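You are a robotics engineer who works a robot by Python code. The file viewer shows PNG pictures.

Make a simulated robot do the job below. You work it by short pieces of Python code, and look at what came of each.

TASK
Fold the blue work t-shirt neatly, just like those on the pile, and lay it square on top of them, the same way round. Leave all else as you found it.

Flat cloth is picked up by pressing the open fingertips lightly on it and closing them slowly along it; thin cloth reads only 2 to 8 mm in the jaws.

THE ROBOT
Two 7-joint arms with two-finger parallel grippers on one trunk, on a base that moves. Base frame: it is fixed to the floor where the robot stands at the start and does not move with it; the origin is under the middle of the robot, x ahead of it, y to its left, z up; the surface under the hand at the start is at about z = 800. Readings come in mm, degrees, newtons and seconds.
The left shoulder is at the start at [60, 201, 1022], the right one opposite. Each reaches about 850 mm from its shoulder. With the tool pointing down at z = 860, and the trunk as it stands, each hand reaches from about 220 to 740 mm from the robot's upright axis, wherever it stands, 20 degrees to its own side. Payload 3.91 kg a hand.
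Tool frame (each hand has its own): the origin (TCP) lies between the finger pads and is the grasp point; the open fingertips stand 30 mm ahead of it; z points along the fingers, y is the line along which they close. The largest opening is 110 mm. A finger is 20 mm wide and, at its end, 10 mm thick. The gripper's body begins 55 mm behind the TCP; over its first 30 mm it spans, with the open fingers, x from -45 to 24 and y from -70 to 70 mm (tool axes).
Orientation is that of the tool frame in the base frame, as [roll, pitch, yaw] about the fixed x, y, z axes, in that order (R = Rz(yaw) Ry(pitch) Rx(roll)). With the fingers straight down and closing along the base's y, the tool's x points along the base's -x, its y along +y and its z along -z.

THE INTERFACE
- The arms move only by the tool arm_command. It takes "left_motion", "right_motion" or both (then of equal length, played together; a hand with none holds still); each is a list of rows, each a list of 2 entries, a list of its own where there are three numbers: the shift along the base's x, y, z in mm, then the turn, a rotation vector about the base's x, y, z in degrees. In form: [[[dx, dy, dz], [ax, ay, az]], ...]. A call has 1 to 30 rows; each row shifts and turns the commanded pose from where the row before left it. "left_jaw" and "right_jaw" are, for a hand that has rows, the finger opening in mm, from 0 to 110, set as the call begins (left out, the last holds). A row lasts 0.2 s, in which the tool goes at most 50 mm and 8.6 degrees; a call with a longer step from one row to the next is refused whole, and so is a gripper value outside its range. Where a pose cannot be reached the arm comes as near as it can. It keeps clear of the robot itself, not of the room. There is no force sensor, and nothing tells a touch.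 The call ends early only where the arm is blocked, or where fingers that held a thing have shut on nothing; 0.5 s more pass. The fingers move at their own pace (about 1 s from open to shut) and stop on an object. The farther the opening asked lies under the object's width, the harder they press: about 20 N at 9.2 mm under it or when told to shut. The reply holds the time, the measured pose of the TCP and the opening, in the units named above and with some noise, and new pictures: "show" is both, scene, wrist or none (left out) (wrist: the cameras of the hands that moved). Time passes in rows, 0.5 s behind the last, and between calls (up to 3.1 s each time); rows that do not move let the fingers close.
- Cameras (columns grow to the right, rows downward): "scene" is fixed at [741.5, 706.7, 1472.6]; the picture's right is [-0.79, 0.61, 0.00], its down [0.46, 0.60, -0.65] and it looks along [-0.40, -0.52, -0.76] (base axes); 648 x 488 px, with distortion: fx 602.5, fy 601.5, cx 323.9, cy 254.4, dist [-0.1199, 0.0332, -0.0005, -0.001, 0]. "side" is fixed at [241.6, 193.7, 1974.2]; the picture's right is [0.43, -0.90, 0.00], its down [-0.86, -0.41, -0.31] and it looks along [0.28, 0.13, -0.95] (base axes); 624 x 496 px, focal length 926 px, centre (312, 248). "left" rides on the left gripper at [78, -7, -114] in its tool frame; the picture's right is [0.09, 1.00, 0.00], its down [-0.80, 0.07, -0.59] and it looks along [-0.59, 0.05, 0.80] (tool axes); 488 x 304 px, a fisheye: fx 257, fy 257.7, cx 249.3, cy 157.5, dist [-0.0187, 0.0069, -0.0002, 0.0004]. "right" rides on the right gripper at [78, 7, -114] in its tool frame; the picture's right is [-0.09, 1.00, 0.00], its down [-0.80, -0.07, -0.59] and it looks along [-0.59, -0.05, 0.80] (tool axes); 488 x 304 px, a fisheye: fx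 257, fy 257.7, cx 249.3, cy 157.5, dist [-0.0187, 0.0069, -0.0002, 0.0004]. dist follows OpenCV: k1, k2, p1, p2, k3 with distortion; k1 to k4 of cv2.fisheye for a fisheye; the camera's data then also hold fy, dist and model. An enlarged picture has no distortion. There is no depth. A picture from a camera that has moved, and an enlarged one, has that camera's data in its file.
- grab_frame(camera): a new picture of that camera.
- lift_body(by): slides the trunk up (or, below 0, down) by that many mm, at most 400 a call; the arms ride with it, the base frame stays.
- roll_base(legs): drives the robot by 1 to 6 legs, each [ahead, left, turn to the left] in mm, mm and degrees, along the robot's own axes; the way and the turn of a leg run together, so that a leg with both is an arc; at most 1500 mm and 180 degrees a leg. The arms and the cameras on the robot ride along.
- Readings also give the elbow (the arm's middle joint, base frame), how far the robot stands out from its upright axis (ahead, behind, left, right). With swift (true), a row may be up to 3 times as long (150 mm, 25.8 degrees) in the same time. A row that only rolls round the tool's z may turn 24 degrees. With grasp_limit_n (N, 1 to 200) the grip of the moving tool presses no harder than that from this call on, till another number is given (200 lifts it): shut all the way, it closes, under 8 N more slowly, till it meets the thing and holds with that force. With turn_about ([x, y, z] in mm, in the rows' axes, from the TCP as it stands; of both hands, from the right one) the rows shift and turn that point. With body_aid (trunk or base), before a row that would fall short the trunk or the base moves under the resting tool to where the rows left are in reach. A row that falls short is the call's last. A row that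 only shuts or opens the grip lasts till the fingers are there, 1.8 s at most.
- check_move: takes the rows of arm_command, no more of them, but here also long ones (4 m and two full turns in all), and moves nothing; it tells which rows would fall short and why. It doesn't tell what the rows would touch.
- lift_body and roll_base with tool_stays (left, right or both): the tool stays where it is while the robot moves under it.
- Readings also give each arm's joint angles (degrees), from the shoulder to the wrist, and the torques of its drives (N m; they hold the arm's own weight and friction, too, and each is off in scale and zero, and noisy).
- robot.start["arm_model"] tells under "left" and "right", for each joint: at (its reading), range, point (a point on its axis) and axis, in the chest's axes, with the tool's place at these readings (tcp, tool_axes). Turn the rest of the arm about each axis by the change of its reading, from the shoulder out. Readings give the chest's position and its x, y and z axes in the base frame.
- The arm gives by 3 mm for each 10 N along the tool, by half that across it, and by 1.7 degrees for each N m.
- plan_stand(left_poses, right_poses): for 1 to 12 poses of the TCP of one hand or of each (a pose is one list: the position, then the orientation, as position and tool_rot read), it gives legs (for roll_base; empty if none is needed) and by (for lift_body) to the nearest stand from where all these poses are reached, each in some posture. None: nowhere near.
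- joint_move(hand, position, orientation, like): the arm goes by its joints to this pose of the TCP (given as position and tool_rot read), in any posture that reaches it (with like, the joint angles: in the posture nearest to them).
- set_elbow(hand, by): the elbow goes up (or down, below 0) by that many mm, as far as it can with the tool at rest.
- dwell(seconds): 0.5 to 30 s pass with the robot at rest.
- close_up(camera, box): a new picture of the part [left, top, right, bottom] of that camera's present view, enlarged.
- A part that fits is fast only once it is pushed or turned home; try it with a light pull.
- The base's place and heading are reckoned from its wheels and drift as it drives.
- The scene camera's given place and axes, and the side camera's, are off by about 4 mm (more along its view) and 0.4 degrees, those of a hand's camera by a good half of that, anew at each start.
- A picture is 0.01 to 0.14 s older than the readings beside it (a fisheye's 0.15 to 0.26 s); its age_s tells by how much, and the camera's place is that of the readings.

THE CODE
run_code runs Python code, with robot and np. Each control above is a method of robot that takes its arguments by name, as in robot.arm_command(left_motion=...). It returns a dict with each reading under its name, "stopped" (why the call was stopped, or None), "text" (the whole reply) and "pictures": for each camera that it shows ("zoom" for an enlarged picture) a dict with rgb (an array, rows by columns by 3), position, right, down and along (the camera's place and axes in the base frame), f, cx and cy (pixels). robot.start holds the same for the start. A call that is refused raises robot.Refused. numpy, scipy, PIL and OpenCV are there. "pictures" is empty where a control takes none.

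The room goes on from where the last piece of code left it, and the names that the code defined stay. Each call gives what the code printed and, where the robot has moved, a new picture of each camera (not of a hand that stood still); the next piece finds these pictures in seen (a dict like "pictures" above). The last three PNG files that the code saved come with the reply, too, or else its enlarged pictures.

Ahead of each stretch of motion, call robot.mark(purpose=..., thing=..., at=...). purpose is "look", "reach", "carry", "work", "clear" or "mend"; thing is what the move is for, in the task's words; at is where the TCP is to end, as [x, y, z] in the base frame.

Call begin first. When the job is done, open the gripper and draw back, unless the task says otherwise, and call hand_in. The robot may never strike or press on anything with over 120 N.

Request:
begin()

```text
The code runs in /workdir/runs/start0.
time_s: 0.0
left_position: [378.9, 473.8, 1000.5]
left_tool_rot: [-179.9, 0.0, -180.0]
left_opening: 109.9
left_joint angles: [28.5, 11.1, -3.1, 91.0, -17.6, 68.0, -26.3]
left_joint torques: [-3.83, -12.66, 3.2, -3.92, 0.13, 0.18, -0.1]
left_elbow: [117.0, 344.0, 1323.0]
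right_position: [445.7, 7.1, 983.6]
right_tool_rot: [-179.9, 0.0, 180.0]
right_opening: 109.9
right_joint angles: [-34.4, 37.5, -1.5, 88.2, -17.3, 66.4, 41.7]
right_joint torques: [-5.09, -12.8, 2.33, -4.8, -0.17, -0.09, -0.24]
right_elbow: [230.0, -184.0, 1314.0]
trunk travel left (down, up): [-466.0, 124.0]
robot x, y, heading: [2.1, 5.3, -0.1]
stands out: [500.0, 290.0, 540.0, 300.0]
chest position: [1.7, 1.1, 1022.2]
chest axes: [[1.0, 0.0, -0.0017], [0.0, 1.0, -0.0011], [0.0017, 0.0011, 1.0]]
at 0 s; pictures: scene, right, left, side
```

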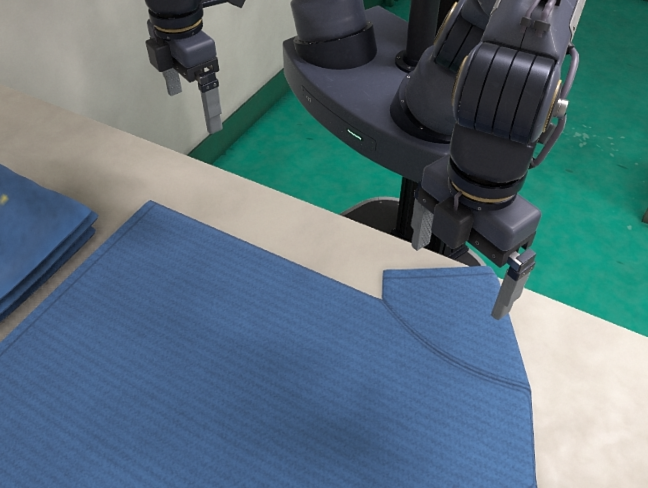

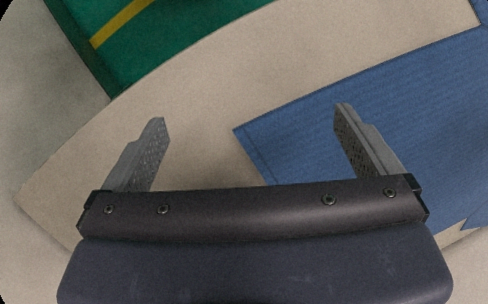

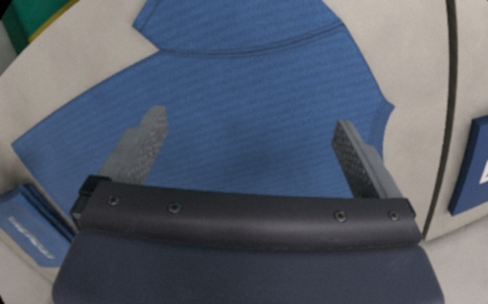

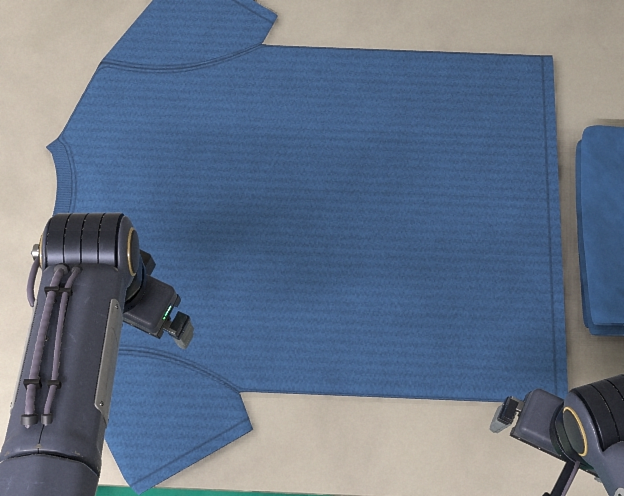

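```python
import numpy as np, cv2, json
from PIL import Image
print(robot.start.keys())
for k,v in robot.start.items():
    if k not in ('pictures','text'): print(k, v)
for c,p in robot.start['pictures'].items():
    print(c,{k:(v if k!='rgb' else v.shape) for k,v in p.items()})
    Image.fromarray(p['rgb']).resize((p['rgb'].shape[1]*2,p['rgb'].shape[0]*2),Image.LANCZOS).save(f'/workdir/runs/start0/s_{c}.png')
```

```text
dict_keys(['stopped', 'text', 'time_s', 'left_position', 'left_tool_rot', 'left_opening', 'left_joint angles', 'left_joint torques', 'left_elbow', 'right_position', 'right_tool_rot', 'right_opening', 'right_joint angles', 'right_joint torques', 'right_elbow', 'trunk travel left (down, up)', 'robot x, y, heading', 'stands out', 'chest position', 'chest axes', 'pictures', 'arm_model'])
stopped None
time_s 0.0
left_position [378.9, 473.8, 1000.5]
left_tool_rot [-179.9, 0.0, -180.0]
left_opening 109.9
left_joint angles [28.5, 11.1, -3.1, 91.0, -17.6, 68.0, -26.3]
left_joint torques [-3.83, -12.66, 3.2, -3.92, 0.13, 0.18, -0.1]
left_elbow [117.0, 344.0, 1323.0]
right_position [445.7, 7.1, 983.6]
right_tool_rot [-179.9, 0.0, 180.0]
right_opening 109.9
right_joint angles [-34.4, 37.5, -1.5, 88.2, -17.3, 66.4, 41.7]
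right_joint torques [-5.09, -12.8, 2.33, -4.8, -0.17, -0.09, -0.24]
right_elbow [230.0, -184.0, 1314.0]
trunk travel left (down, up) [-466.0, 124.0]
robot x, y, heading [2.1, 5.3, -0.1]
stands out [500.0, 290.0, 540.0, 300.0]
chest position [1.7, 1.1, 1022.2]
chest axes [[1.0, 0.0, -0.0017], [0.0, 1.0, -0.0011], [0.0017, 0.0011, 1.0]]
arm_model {'left': {'at': [28.54, 11.14, -3.12, 90.96, -17.65, 68.01, -26.31], 'range': [[-129.0, 129.0], [-84.0, 118.0], [-147.0, 147.0], [2.0, 152.0], [-164.0, 164.0], [-115.0, 115.0], [-172.0, 172.0]], 'point': [[58.6, 145.3, -150.7], [58.3, 200.3, 0.5], [75.4, 243.1, 90.9], [115.2, 343.0, 301.6], [198.3, 384.1, 264.6], [374.9, 471.4, 185.8], [375.1, 471.5, 115.8]], 'axis': [[-0.0016, 0.3419, 0.9398], [-0.4772, 0.8256, -0.3011], [-0.1682, -0.4222, -0.8908], [-0.5235, 0.8039, -0.2822], [-0.8323, -0.4117, 0.3712], [-0.4436, 0.8962, -0.0006], [-0.0035, -0.001, 1.0]], 'slides': [False, False, False, False, False, False, False], 'tcp': [375.6, 471.6, -19.2], 'tool_axes': [[-1.0, -0.0003, -0.0035], [-0.0003, 1.0, 0.001], [0.0035, 0.001, -1.0]]}, 'right': {'at': [-34.35, 37.54, -1.53, 88.19, -17.31, 66.43, 41.71], 'range': [[-129.0, 129.0], [-84.0, 118.0], [-147.0, 147.0], [2.0, 152.0], [-164.0, 164.0], [-115.0, 115.0], [-172.0, 172.0]], 'point': [[58.6, -147.2, -151.0], [58.3, -202.5, 0.1], [109.2, -197.4, 87.7], [227.8, -185.6, 292.0], [296.3, -124.7, 252.4], [441.8, 4.8, 168.2], [442.0, 4.8, 98.2]], 'axis': [[0.0016, 0.3439, -0.939], [-0.5647, 0.7752, 0.283], [0.5016, 0.0501, 0.8637], [-0.5471, 0.7918, 0.2718], [0.6857, 0.6101, -0.397], [-0.6651, 0.7467, -0.0013], [0.0031, 0.001, -1.0]], 'slides': [False, False, False, False, False, False, False], 'tcp': [442.4, 5.0, -36.8], 'tool_axes': [[-1.0, 0.0004, -0.0031], [0.0004, 1.0, 0.001], [0.0031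, 0.001, -1.0]]}}
scene {'position': array([ 741.5,  706.7, 1472.6]), 'right': array([-0.7897,  0.6135,  0.    ]), 'down': array([ 0.4642,  0.5976, -0.6538]), 'along': array([-0.4011, -0.5163, -0.7567]), 'f': 602.5, 'cx': 323.9, 'cy': 254.4, 'fy': 601.5, 'dist': array([-0.1199,  0.0332, -0.0005, -0.001 ,  0.    ]), 'model': 'radial', 'age_s': 0.136, 'rgb': (488, 648, 3)}
right {'position': array([ 367.5,   14.6, 1097.2]), 'right': array([8.690e-02, 9.962e-01, 5.000e-04]), 'down': array([ 0.8008, -0.0701,  0.5949]), 'along': array([ 0.5927, -0.0513, -0.8038]), 'f': 257.0, 'cx': 249.3, 'cy': 157.5, 'fy': 257.7, 'dist': array([-0.0187,  0.0069, -0.0002,  0.0004]), 'model': 'fisheye', 'age_s': 0.256, 'rgb': (304, 488, 3)}
left {'position': array([ 301.9,  467.1, 1114.9]), 'right': array([-8.99e-02,  9.96e-01,  5.00e-04]), 'down': array([0.8003, 0.072 , 0.5953]), 'along': array([ 0.5928,  0.054 , -0.8036]), 'f': 257.0, 'cx': 249.3, 'cy': 157.5, 'fy': 257.7, 'dist': array([-0.0187,  0.0069, -0.0002,  0.0004]), 'model': 'fisheye', 'age_s': 0.188, 'rgb': (304, 488, 3)}
side {'position': array([ 241.6,  193.7, 1974.2]), 'right': array([ 0.4337, -0.9011,  0.    ]), 'down': array([-0.8565, -0.4122, -0.3106]), 'along': array([ 0.2799,  0.1347, -0.9505]), 'f': 925.5, 'cx': 312.0, 'cy': 248.0, 'age_s': 0.131, 'rgb': (496, 624, 3)}
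at 0 s; pictures: s_right.png, s_left.png, s_side.png
```

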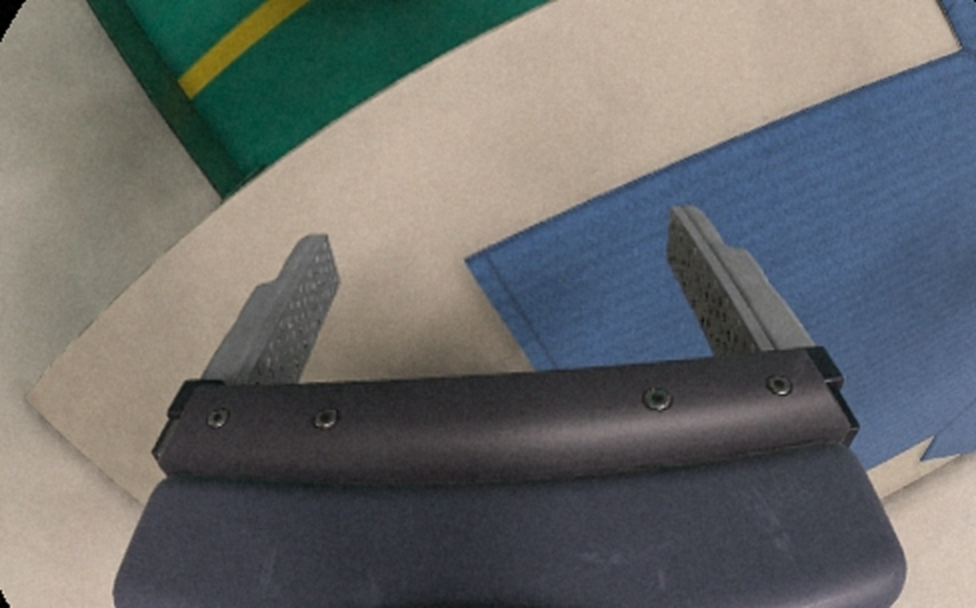

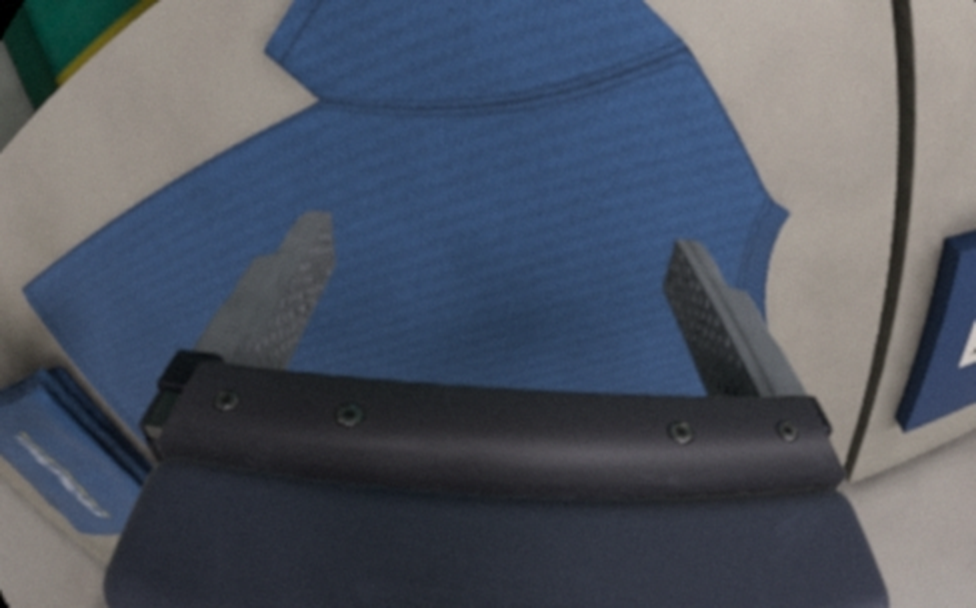

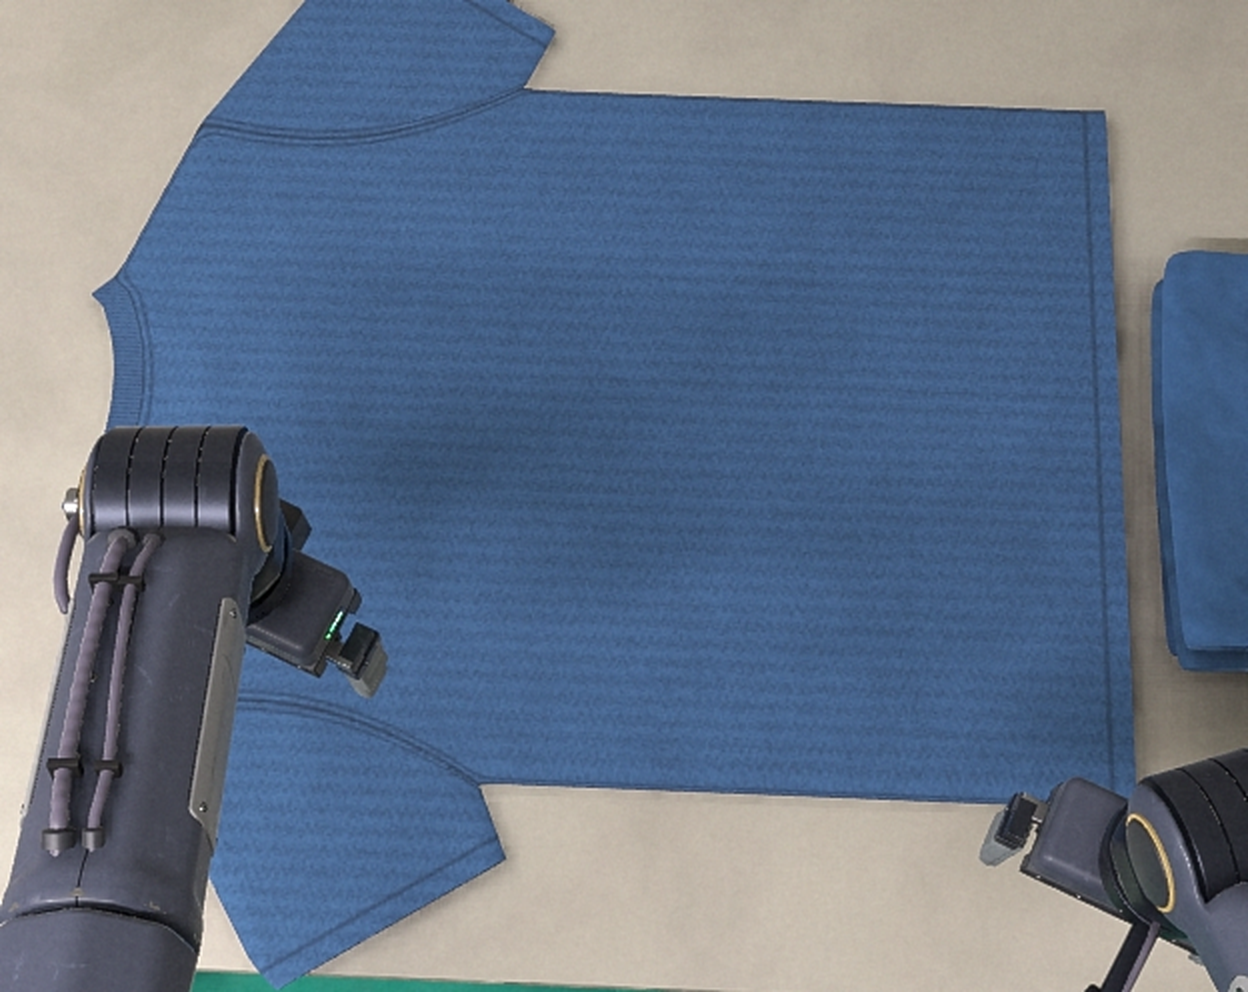

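```python
def project(p, P):
    P=np.asarray(P,float); sh=P.shape[:-1]; P=P.reshape(-1,3)
    d=P-np.asarray(p['position'])
    X=d@np.asarray(p['right']);Y=d@np.asarray(p['down']);Z=d@np.asarray(p['along'])
    m=p.get('model'); f=p['f']; fy=p.get('fy',f)
    if m=='fisheye':
        r=np.hypot(X,Y); th=np.arctan2(r,Z); k=p['dist']
        td=th*(1+k[0]*th**2+k[1]*th**4+k[2]*th**6+k[3]*th**8)
        s=td/np.maximum(r,1e-9); x=X*s;y=Y*s
    else:
        x=X/Z;y=Y/Z
        if m=='radial':
            k1,k2,p1,p2,k3=p['dist']; r2=x*x+y*y
            c=1+k1*r2+k2*r2**2+k3*r2**3
            x,y=x*c+2*p1*x*y+p2*(r2+2*x*x), y*c+p1*(r2+2*y*y)+2*p2*x*y
            x=np.where(r2>1.2,1e3,x)
        x=np.where(Z<=0,1e3,x)
    return np.stack([x*f+p['cx'],y*fy+p['cy']],-1).reshape(sh+(2,))
def ray(p,uv):
    f=p['f']; fy=p.get('fy',f); m=p.get('model')
    K=np.array([[f,0,p['cx']],[0,fy,p['cy']],[0,0,1]],float)
    uv=np.array(uv,float).reshape(-1,1,2)
    if m=='fisheye': n=cv2.fisheye.undistortPoints(uv,K,np.array(p['dist'],float)).reshape(-1,2)
    elif m=='radial': n=cv2.undistortPoints(uv,K,np.array(p['dist'],float)).reshape(-1,2)
    else: n=(uv.reshape(-1,2)-[p['cx'],p['cy']])/[f,fy]
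    d=n[:,:1]*np.asarray(p['right'])+n[:,1:]*np.asarray(p['down'])+np.asarray(p['along'])
    return d/np.linalg.norm(d,axis=1,keepdims=True)
def hit(p,uv,z=800):
    d=ray(p,uv); o=np.asarray(p['position']); t=(z-o[2])/d[:,2]
    return o+d*t[:,None]
def tri(obs):
    A=np.zeros((3,3));b=np.zeros(3)
    for p,uv in obs:
        d=ray(p,uv)[0];M=np.eye(3)-np.outer(d,d);A+=M;b+=M@np.asarray(p['position'])
    X=np.linalg.solve(A,b)
    return X,[np.round(project(p,X)-np.array(uv),1) for p,uv in obs]
def ortho(p,z=800,xr=(100,1200),yr=(-500,1000),s=1.0,grid=100):
    xs=np.arange(xr[1],xr[0],-1/s); ys=np.arange(yr[1],yr[0],-1/s)
    Y,X=np.meshgrid(ys,xs); P=np.stack([X,Y,np.full_like(X,z)],-1)
    uv=project(p,P).astype(np.float32)
    im=cv2.remap(np.ascontiguousarray(p['rgb']),uv[...,0],uv[...,1],cv2.INTER_CUBIC)
    if grid:
        for x in range(int(np.ceil(xr[0]/grid))*grid,int(xr[1]),grid):
            r=int((xr[1]-x)*s); cv2.line(im,(0,r),(im.shape[1],r),(255,255,0),1); cv2.putText(im,f'x{x}',(2,r-2),0,0.45,(255,0,0),1)
        for y in range(int(np.ceil(yr[0]/grid))*grid,int(yr[1]),grid):
            c=int((yr[1]-y)*s); cv2.line(im,(c,0),(c,im.shape[0]),(255,255,0),1); cv2.putText(im,f'y{y}',(c+2,12),0,0.45,(255,0,0),1)
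    return im
def save(im,n): Image.fromarray(im).save(f'/workdir/runs/start0/{n}.png')
S=robot.start['pictures']
save(ortho(S['side'],s=.8),'o_side'); save(ortho(S['scene'],s=.8),'o_scene'); save(ortho(S['left'],s=.8),'o_left')
```

```text
at 0 s; pictures: o_side.png, o_scene.png, o_left.png
```

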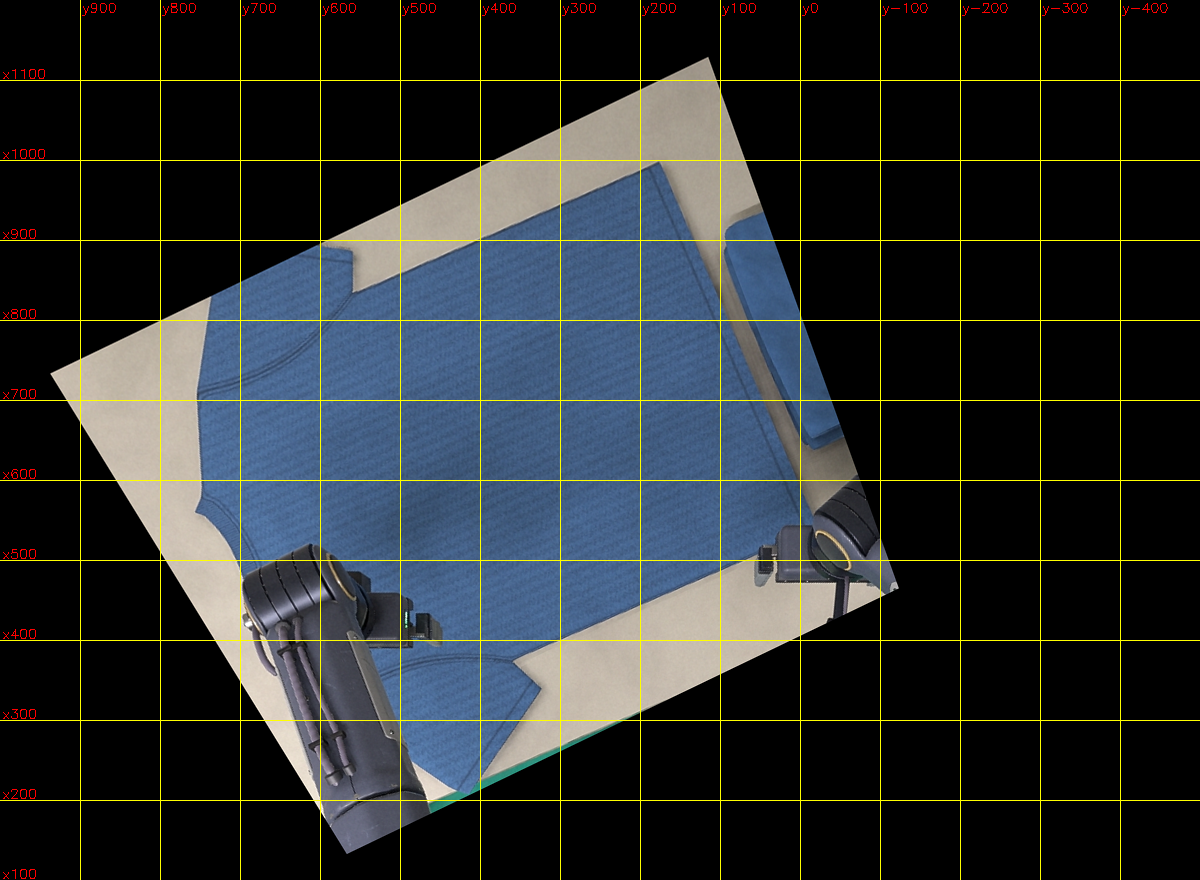

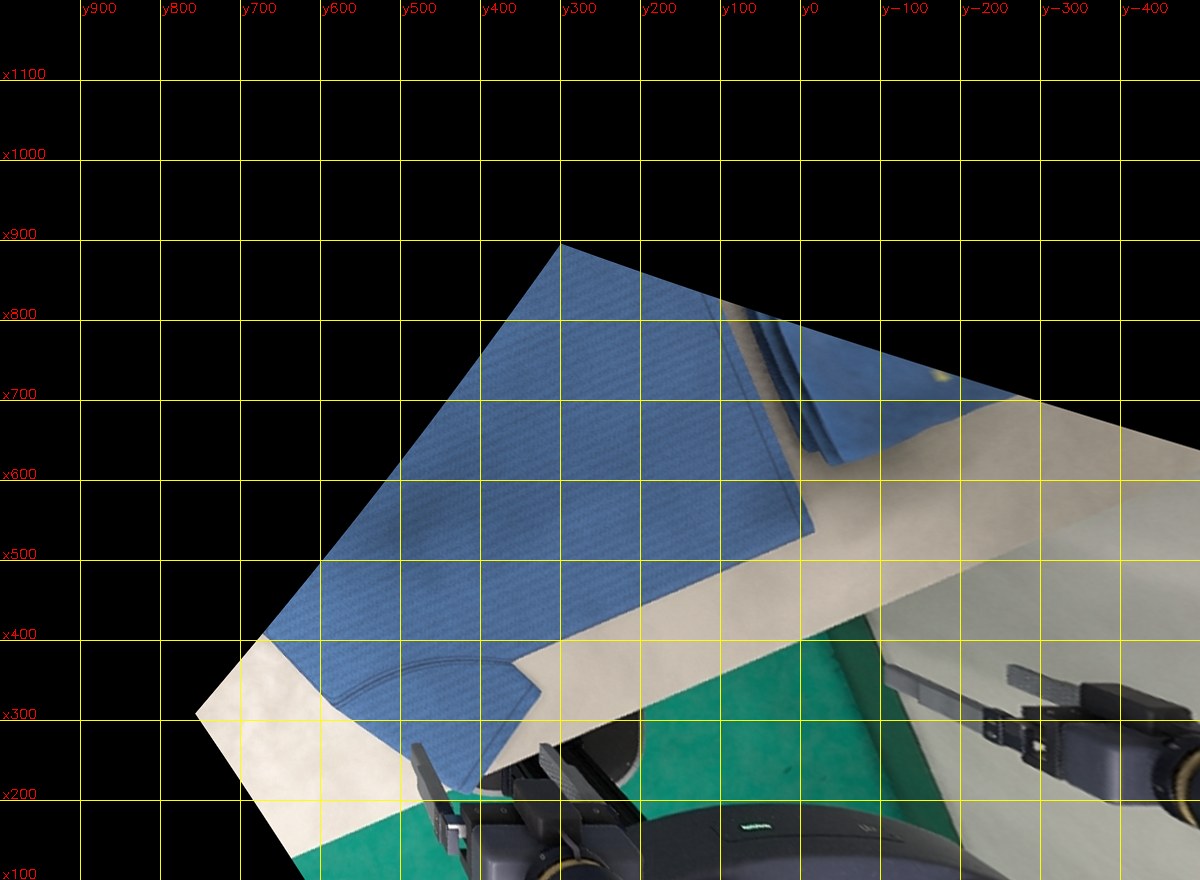

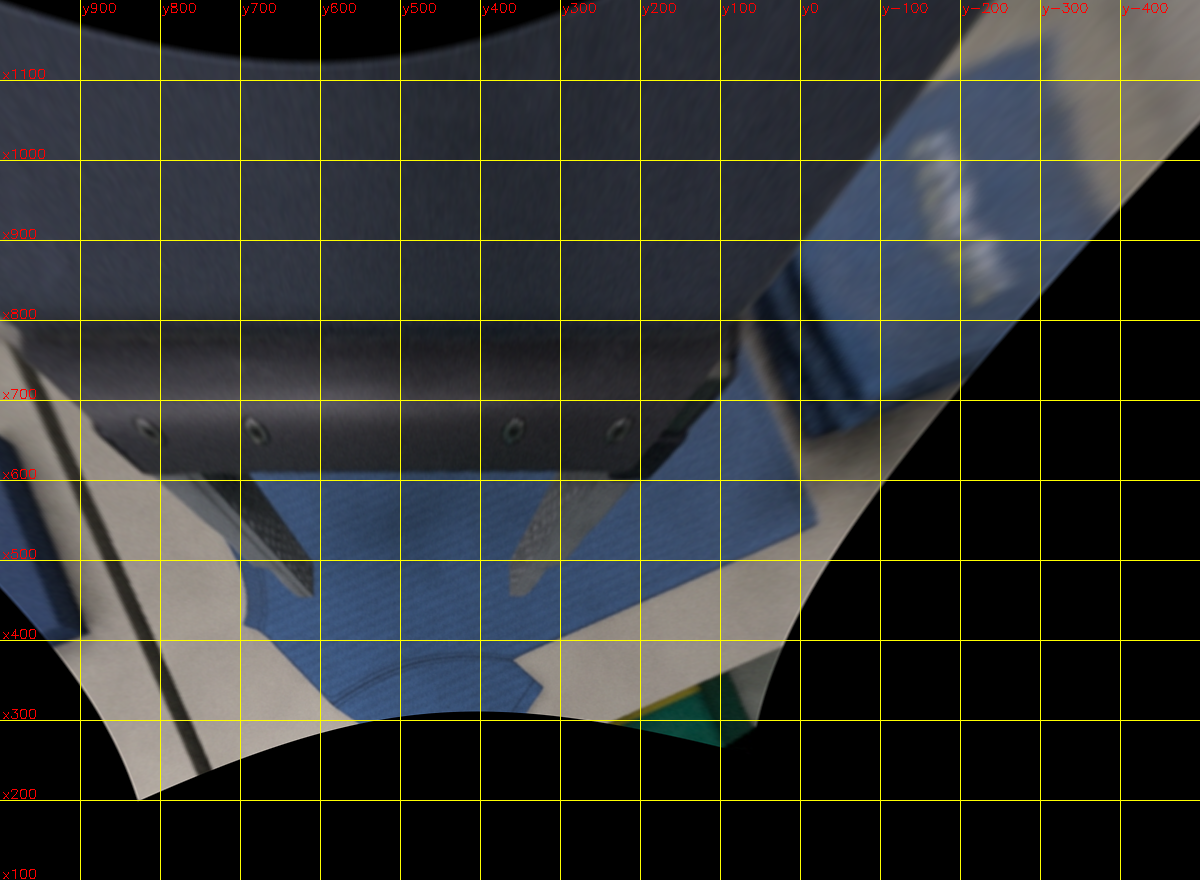

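```python
a=robot.close_up(camera='left',box=[0,160,120,290]); print(a['text'])
b=robot.close_up(camera='scene',box=[0,150,160,330])
c=robot.close_up(camera='side',box=[500,100,624,360])
for n,r in zip('abc',(a,b,c)):
    print(r['pictures']['zoom']['rgb'].shape); save(r['pictures']['zoom']['rgb'],'z'+n)
```

```text
1.54 times; it has an f, cx and cy of its own
(488, 488, 3)
(488, 648, 3)
(496, 624, 3)
at 0 s; pictures: za.png, zb.png, zc.png
```

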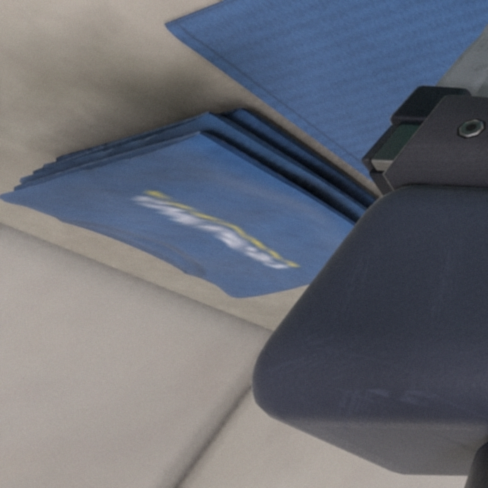

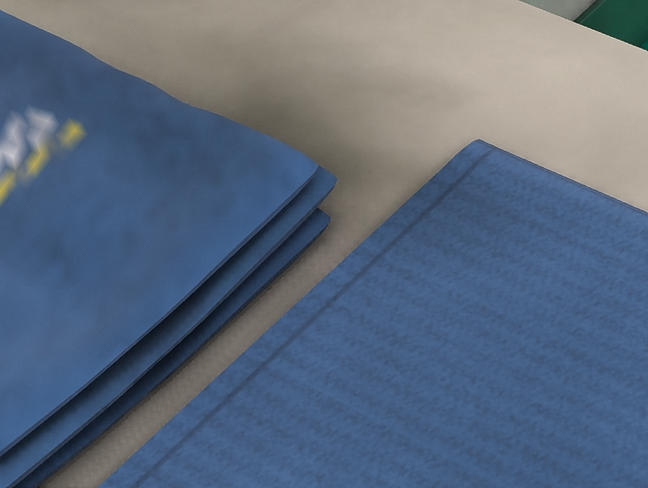

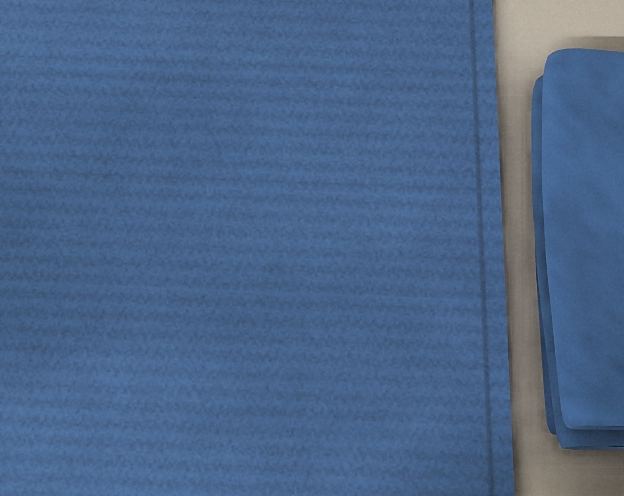

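```python
Z={'a':a['pictures']['zoom'],'b':b['pictures']['zoom'],'c':c['pictures']['zoom']}
d=robot.close_up(camera='left',box=[0,190,80,275]); Z['d']=d['pictures']['zoom']
print(d['text'])
save(cv2.resize(Z['d']['rgb'],None,fx=2,fy=2,interpolation=cv2.INTER_CUBIC),'zd')
save(ortho(Z['a'],z=850,xr=(550,1200),yr=(-450,200),s=1.5),'oa')
e=robot.close_up(camera='right',box=[0,130,140,304]); Z['e']=e['pictures']['zoom']
save(Z['e']['rgb'],'ze')
print(hit(S['side'],[[552.5,55.5],[262,44.5],[240,391.5],[253,429],[139,494],[277,16],[46,147],[60,137],[100,63]]))
print(hit(S['scene'],[[151,200.5],[383,299],[383,270],[489,266],[531,389]]))
print(hit(S['right'],[[233,129.5],[480,24]]))
print(hit(S['left'],[[11.5,144],[159,49],[132,25],[344,22],[395,106]]))
```

```text
2.05 times; it has an f, cx and cy of its own
[[998.09230853 175.5102219  800.        ]
 [833.61820256 558.41178369 800.        ]
 [374.88430327 359.35475307 800.        ]
 [340.00259939 323.20306835 800.        ]
 [208.83172701 413.72258257 800.        ]
 [885.0550642  559.83761271 800.        ]
 [560.21763546 755.65144355 800.        ]
 [581.72250668 745.91715515 800.        ]
 [706.51716161 753.44050918 800.        ]]
[[534.92190726 -14.70841355 800.        ]
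 [370.45471384 362.93637957 800.        ]
 [335.84130827 323.75085535 800.        ]
 [207.75948839 414.00168067 800.        ]
 [316.68038451 584.86654784 800.        ]]
[[538.41776711 -22.06225289 800.        ]
 [373.70137492 354.55005386 800.        ]]
[[543.93909037 -16.24885983 800.        ]
 [374.62010018 359.0331418  800.        ]
 [341.00362018 322.34757172 800.        ]
 [317.87727062 585.60895806 800.        ]
 [419.25997421 697.10021108 800.        ]]
at 0 s; pictures: zd.png, oa.png, ze.png
```

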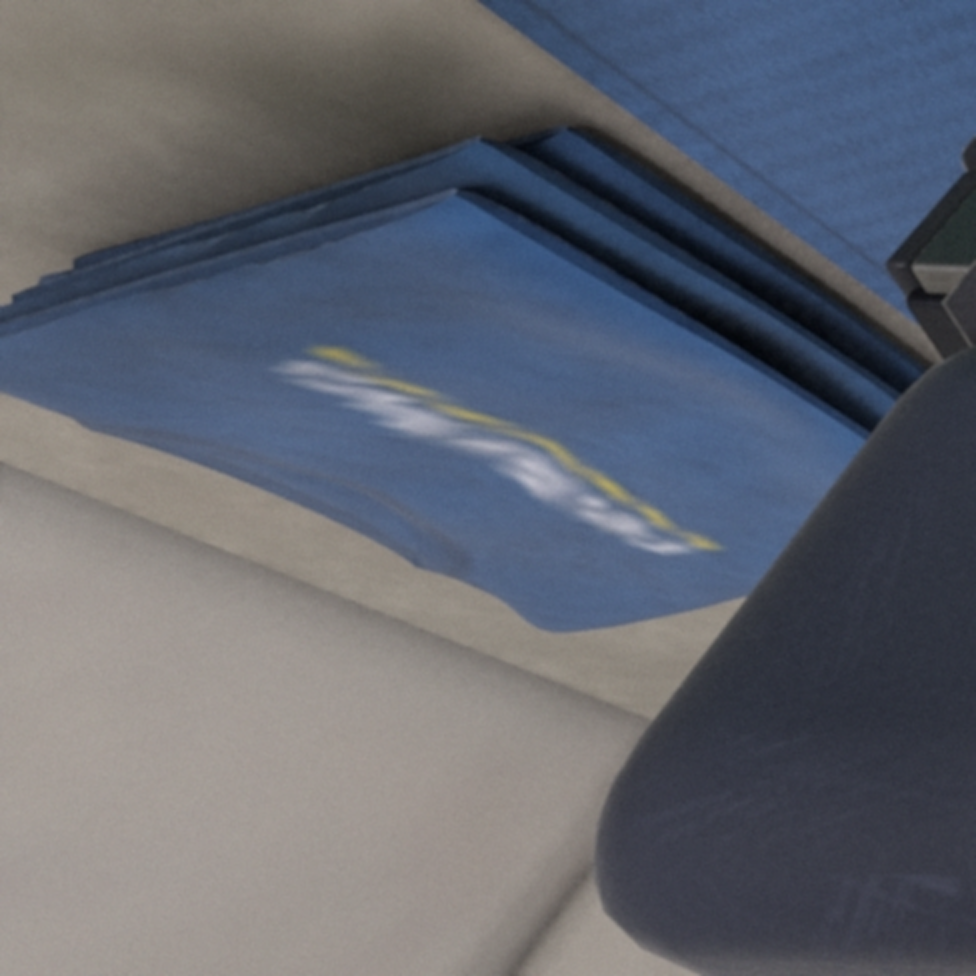

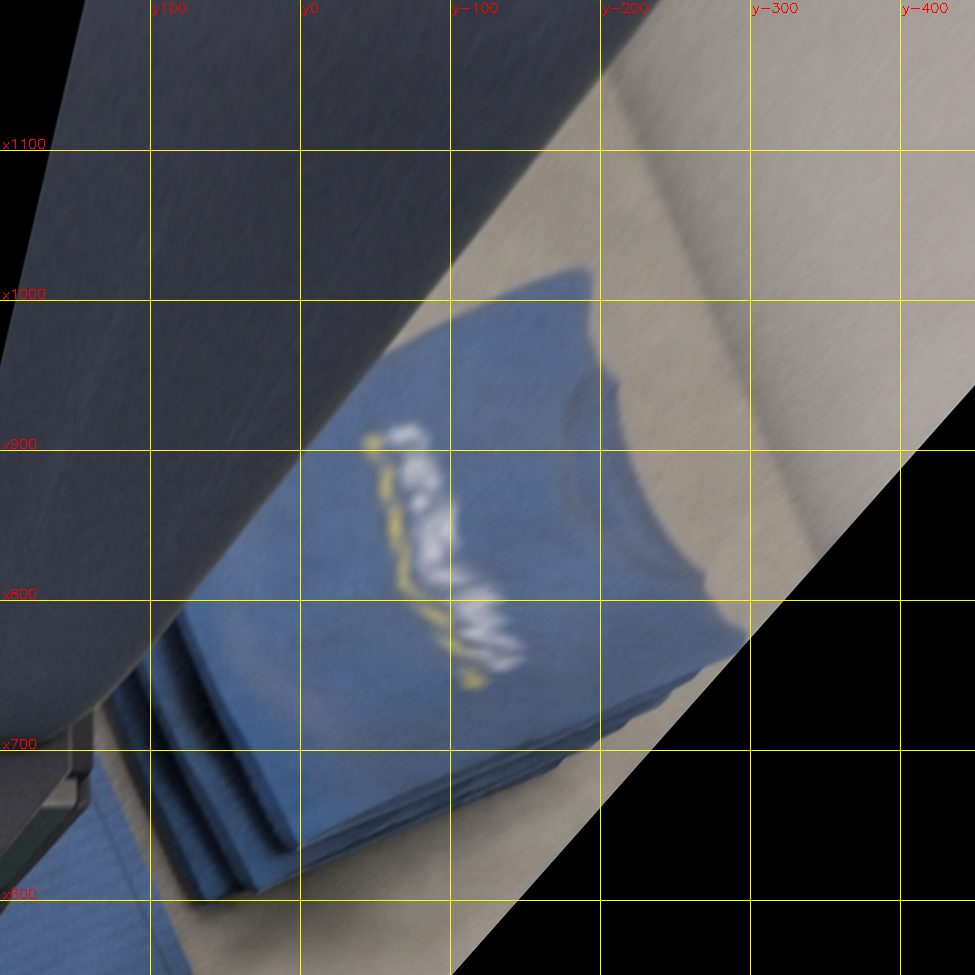

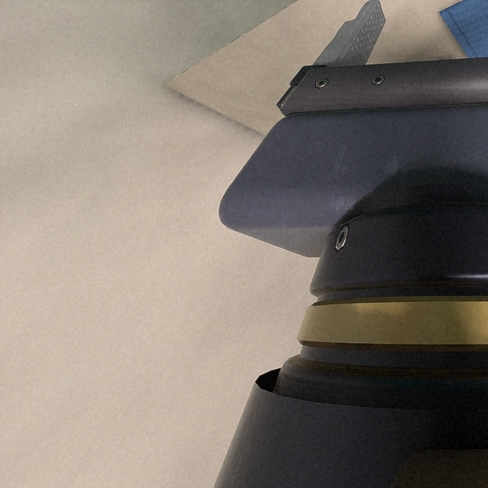

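```python
TH=np.radians(23.3); A=np.array([np.cos(TH),np.sin(TH),0]); B=np.array([-np.sin(TH),np.cos(TH),0]); UP=np.array([0,0,1.])
def ab(P): P=np.asarray(P,float); return np.stack([P@A,P@B,P[...,2]],-1)
def W(a,b,z): return a*A+b*B+z*UP
np.set_printoptions(precision=1,suppress=True)
for nm,obs in {
 'armpit':[(S['side'],[240,391.5]),(S['scene'],[383,299]),(S['left'],[159,49])],
 'sleeve':[(S['side'],[253,429]),(S['scene'],[383,270]),(S['left'],[132,25])],
 'hem':[(S['right'],[233,129.5]),(Z['b'],[476,139]),(Z['a'],[165,23])],
 'pile top':[(Z['b'],[319,166]),(Z['c'],[563,426]),(Z['d'],[228,94])],
 'pile mid':[(Z['b'],[337,179]),(Z['c'],[561,447]),(Z['d'],[240,68])],
 'pile low':[(Z['b'],[331,218]),(Z['c'],[549,432]),(Z['d'],[283,64])],
 }.items():
    X,r=tri(obs); print(nm,X,ab(X),r)
def orthoT(p,z=800,ar=(300,1200),br=(-700,600),s=1.0,grid=100):
    as_=np.arange(ar[1],ar[0],-1/s); bs=np.arange(br[1],br[0],-1/s)
    Bb,Aa=np.meshgrid(bs,as_); P=Aa[...,None]*A+Bb[...,None]*B+z*UP
    uv=project(p,P).astype(np.float32)
    im=cv2.remap(np.ascontiguousarray(p['rgb']),uv[...,0],uv[...,1],cv2.INTER_CUBIC)
    if grid:
        ov=im.copy()
        for x in range(int(np.ceil(ar[0]/grid))*grid,int(ar[1]),grid):
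            r=int((ar[1]-x)*s); cv2.line(ov,(0,r),(im.shape[1],r),(255,255,0),1); cv2.putText(ov,f'a{x}',(2,r-2),0,0.45,(255,0,0),1);cv2.putText(im,f'a{x}',(2,r-2),0,0.45,(255,0,0),1)
        for y in range(int(np.ceil(br[0]/grid))*grid,int(br[1]),grid):
            c=int((br[1]-y)*s); cv2.line(ov,(c,0),(c,im.shape[0]),(255,255,0),1); cv2.putText(ov,f'b{y}',(c+2,12),0,0.45,(255,0,0),1);cv2.putText(im,f'b{y}',(c+2,12),0,0.45,(255,0,0),1)
        im=cv2.addWeighted(im,.65,ov,.35,0)
    return im
f=robot.close_up(camera='scene',box=[260,0,560,300]); Z['f']=f['pictures']['zoom']; save(cv2.resize(Z['f']['rgb'],None,fx=1.6,fy=1.6),'zf')
save(orthoT(S['side']),'t_side')
```

```text
armpit [373.4 360.9 802.1] [485.7 183.8 802.1] [array([-1.8,  0.3]), array([-2.4, -0.8]), array([ 0.9, -0.6])]
sleeve [339.4 324.3 803.7] [440.  163.6 803.7] [array([-1.1, -0.3]), array([-1.4, -0.2]), array([ 0.1, -0.9])]
hem [539.  -19.2 800.1] [ 487.5 -230.8  800.1] [array([2.2, 0.3]), array([-5.8,  0. ]), array([-3.7, -3.9])]
pile top [633.7  -1.2 848.6] [ 581.5 -251.8  848.6] [array([-6.9,  0.4]), array([-5. ,  0.4]), array([-4.3, -1.8])]
pile mid [626.7  -8.  828.7] [ 572.5 -255.2  828.7] [array([-7.8,  0.2]), array([-5.6, -0. ]), array([-4.7, -2.5])]
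pile low [639.2  -0.2 810.8] [ 587.  -253.1  810.8] [array([-7.6, -0. ]), array([-5.5, -0.3]), array([-4.1, -2.6])]
at 0 s; pictures: zf.png, t_side.png
```

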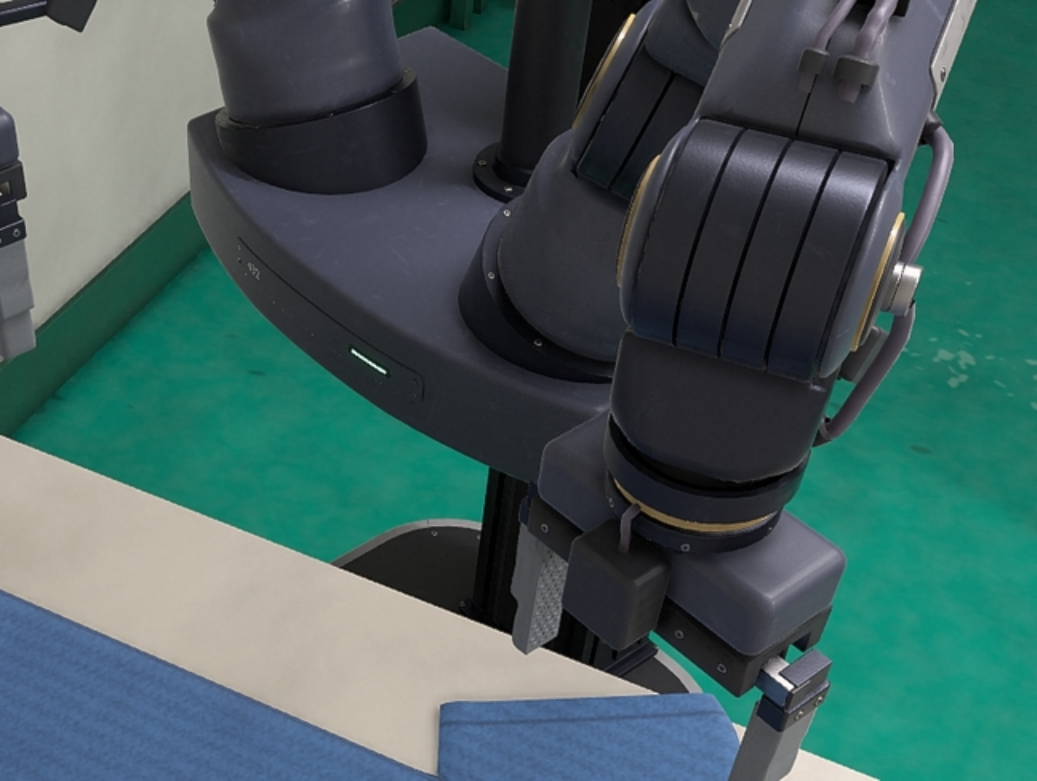

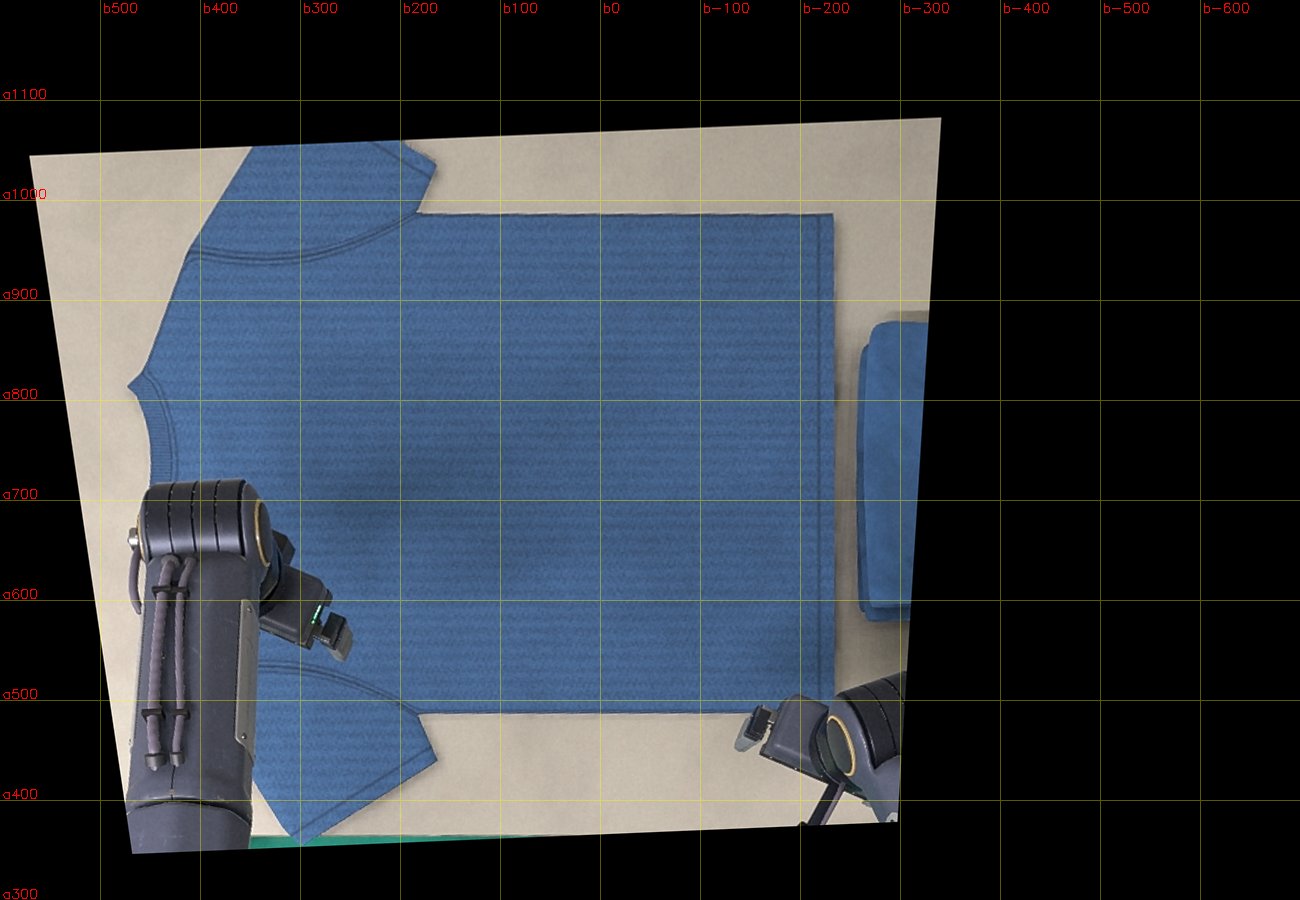

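```python
ims=[orthoT(p,z=849,ar=(520,920),br=(-640,-200),s=1.4,grid=50) for p in (Z['c'],Z['a'],S['scene'],Z['d'])]
save(np.vstack([np.hstack(ims[:2]),np.hstack(ims[2:])]),'pile')
from scipy.spatial.transform import Rotation as R
def Rtool(yaw=0,tilt=0,roll=0):
    # yaw from table frame; tilt>0: fingers point away from the robot (+A); roll>0: fingers point to +B
    R0=R.from_matrix(np.array([[-1,0,0],[0,1,0],[0,0,-1.]]).T)
    return R.from_rotvec(np.radians(roll)*A)*R.from_rotvec(-np.radians(tilt)*B)*R.from_euler('z',23.3+yaw,degrees=True)*R0
def pose(a,b,z,**k): return list(W(a,b,z))+list(Rtool(**k).as_euler('xyz',degrees=True))
print(Rtool(tilt=30).as_matrix().round(2).tolist())
for aa,tl in [(900,0),(970,0),(970,30),(1060,30),(1060,45),(1090,45)]:
    try:
        r=robot.plan_stand(left_poses=[pose(aa,260,830,tilt=tl)],right_poses=[pose(min(aa,970),-190,830,tilt=tl)])
        print(aa,tl,r['text'])
    except Exception as ex: print(aa,tl,ex)
```

```text
[[-0.8, -0.4, 0.46], [-0.34, 0.92, 0.2], [-0.5, 0.0, -0.87]]
900 0 legs: [[300.0, 225.0, 0.0], [0.0, 0.0, 15.0]]
by: 100.0
970 0 legs: [[375.0, 225.0, 0.0], [0.0, 0.0, 15.0]]
by: 100.0
970 30 legs: [[375.0, 150.0, 0.0]]
by: 100.0
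1060 30 legs: [[375.0, 150.0, 0.0]]
by: 100.0
1060 45 legs: [[300.0, 225.0, 0.0]]
by: 100.0
1090 45 legs: [[300.0, 225.0, 0.0]]
by: 100.0
at 0 s; pictures: scene, side, pile.png
```

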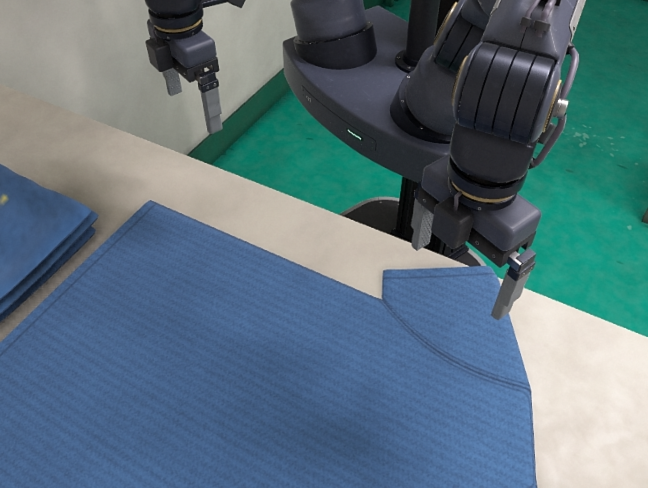

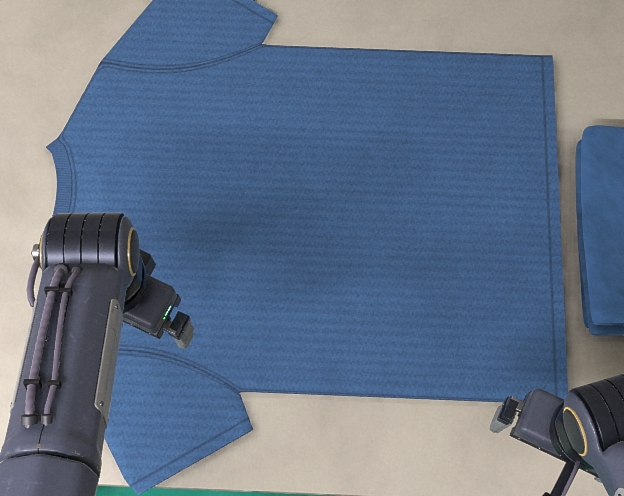

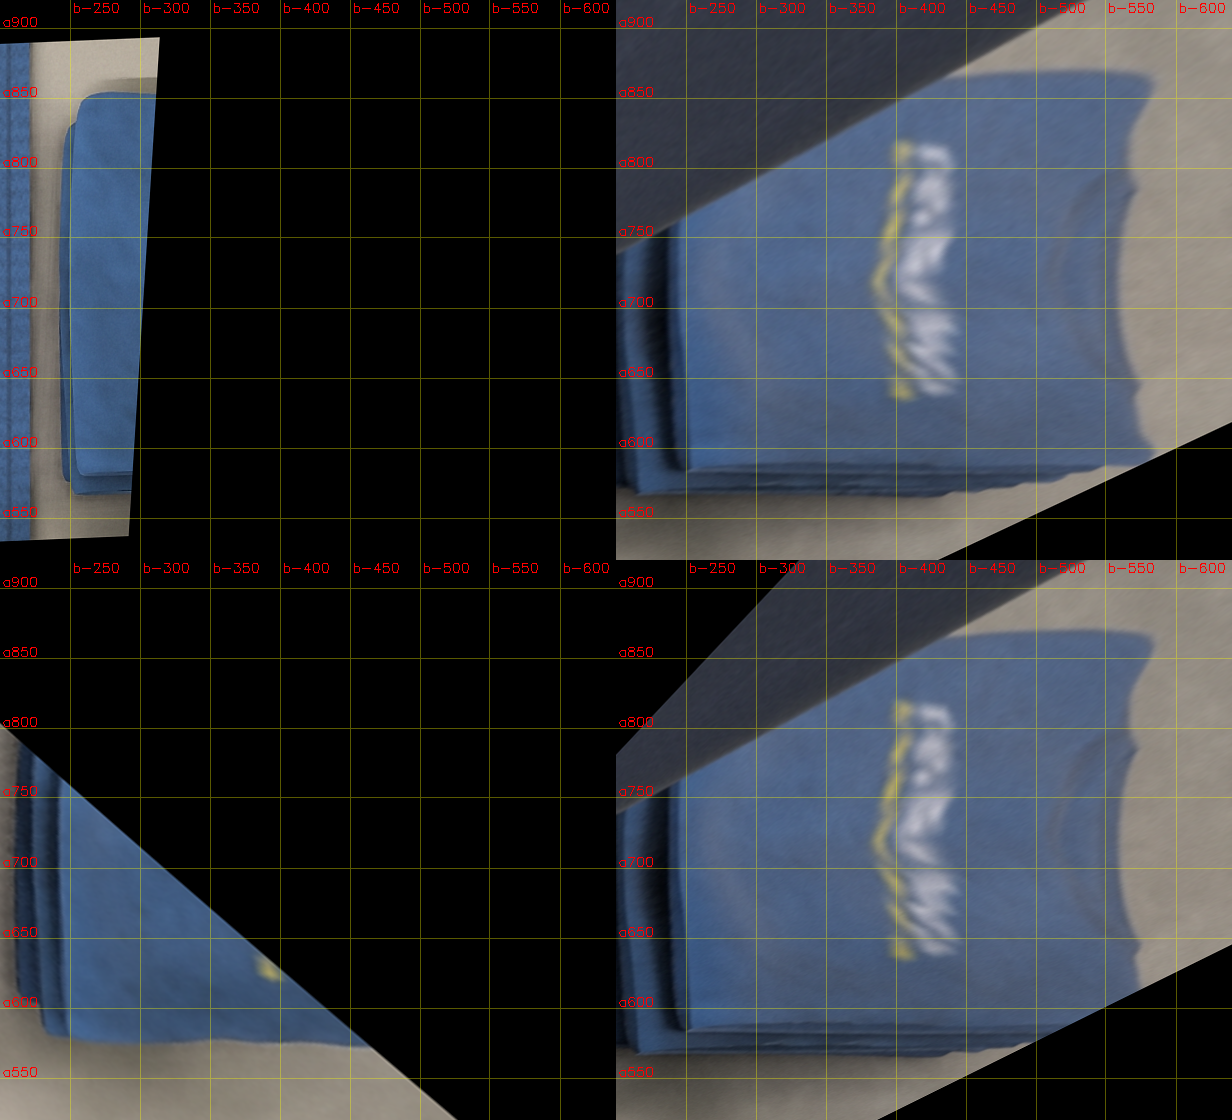

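```python
pf=Z['f']; k=1/1.6
for nm,uv,zs in [('pole flange',[520,175],[850,870,890]),('shelf right corner top',[190,122],[850,870,890]),('shelf right corner bottom',[191,205],[740,760,780,800]),
  ('shelf front top',[330,290],[850,870,890]),('shelf front bottom',[330,372],[740,760,780,800]),('R ring centre',[320,130],[870,890]),
  ('column front-right edge top',[489,470],[300,400,500,600]),('column edge low',[478,615],[150,200,250,300]),('base rear-right',[420,522],[150,200,250,300]),('base rear',[690,680],[150,200,250,300])]:
    print(nm,[hit(pf,np.array(uv)*k,z)[0].round(0).tolist() for z in zs])
print(hit(S['scene'],[[0,83],[200,160],[647,335]]), ab(hit(S['scene'],[[0,83],[200,160],[647,335]])))
print(ab(hit(S['right'],[[12,199],[70,253],[430,252],[487,228]])))
print(ab(hit(S['left'],[[450,30],[425,235],[440,237],[487,215]])))
for aa in (1200,1300,1400):
    r=robot.plan_stand(left_poses=[pose(aa,260,830,tilt=0)]); print(aa,r['text'])
```

```text
pole flange [[-25.0, 2.0, 850.0], [-0.0, 24.0, 870.0], [24.0, 47.0, 890.0]]
shelf right corner top [[128.0, -215.0, 850.0], [148.0, -185.0, 870.0], [168.0, -155.0, 890.0]]
shelf right corner bottom [[99.0, -264.0, 740.0], [117.0, -237.0, 760.0], [134.0, -211.0, 780.0], [152.0, -184.0, 800.0]]
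shelf front top [[181.0, 28.0, 850.0], [199.0, 49.0, 870.0], [217.0, 71.0, 890.0]]
shelf front bottom [[148.0, -10.0, 740.0], [164.0, 10.0, 760.0], [181.0, 30.0, 780.0], [197.0, 49.0, 800.0]]
R ring centre [[76.0, -115.0, 870.0], [99.0, -88.0, 890.0]]
column front-right edge top [[-241.0, -187.0, 300.0], [-157.0, -111.0, 400.0], [-73.0, -34.0, 500.0], [11.0, 42.0, 600.0]]
column edge low [[-181.0, -120.0, 150.0], [-146.0, -89.0, 200.0], [-111.0, -57.0, 250.0], [-77.0, -26.0, 300.0]]
base rear-right [[-231.0, -283.0, 150.0], [-195.0, -245.0, 200.0], [-158.0, -208.0, 250.0], [-121.0, -170.0, 300.0]]
base rear [[-305.0, 105.0, 150.0], [-265.0, 127.0, 200.0], [-226.0, 150.0, 250.0], [-186.0, 173.0, 300.0]]
[[ 626.2 -534.1  800. ]
 [ 421.4  -52.9  800. ]
 [ 125.4  634.4  800. ]] [[ 363.9 -738.2  800. ]
 [ 366.1 -215.2  800. ]
 [ 366.2  533.1  800. ]]
[[ 362.9 -841.2  800. ]
 [ 593.  -854.7  800. ]
 [1083.1   63.1  800. ]
 [1143.7  300.5  800. ]]
[[ 556.1  586.   800. ]
 [1072.5  601.5  800. ]
 [1121.   666.6  800. ]
 [1119.1  861.9  800. ]]
1200 legs: None
by: None
1300 legs: None
by: None
1400 legs: None
by: None
at 0 s; pictures: scene, side
```

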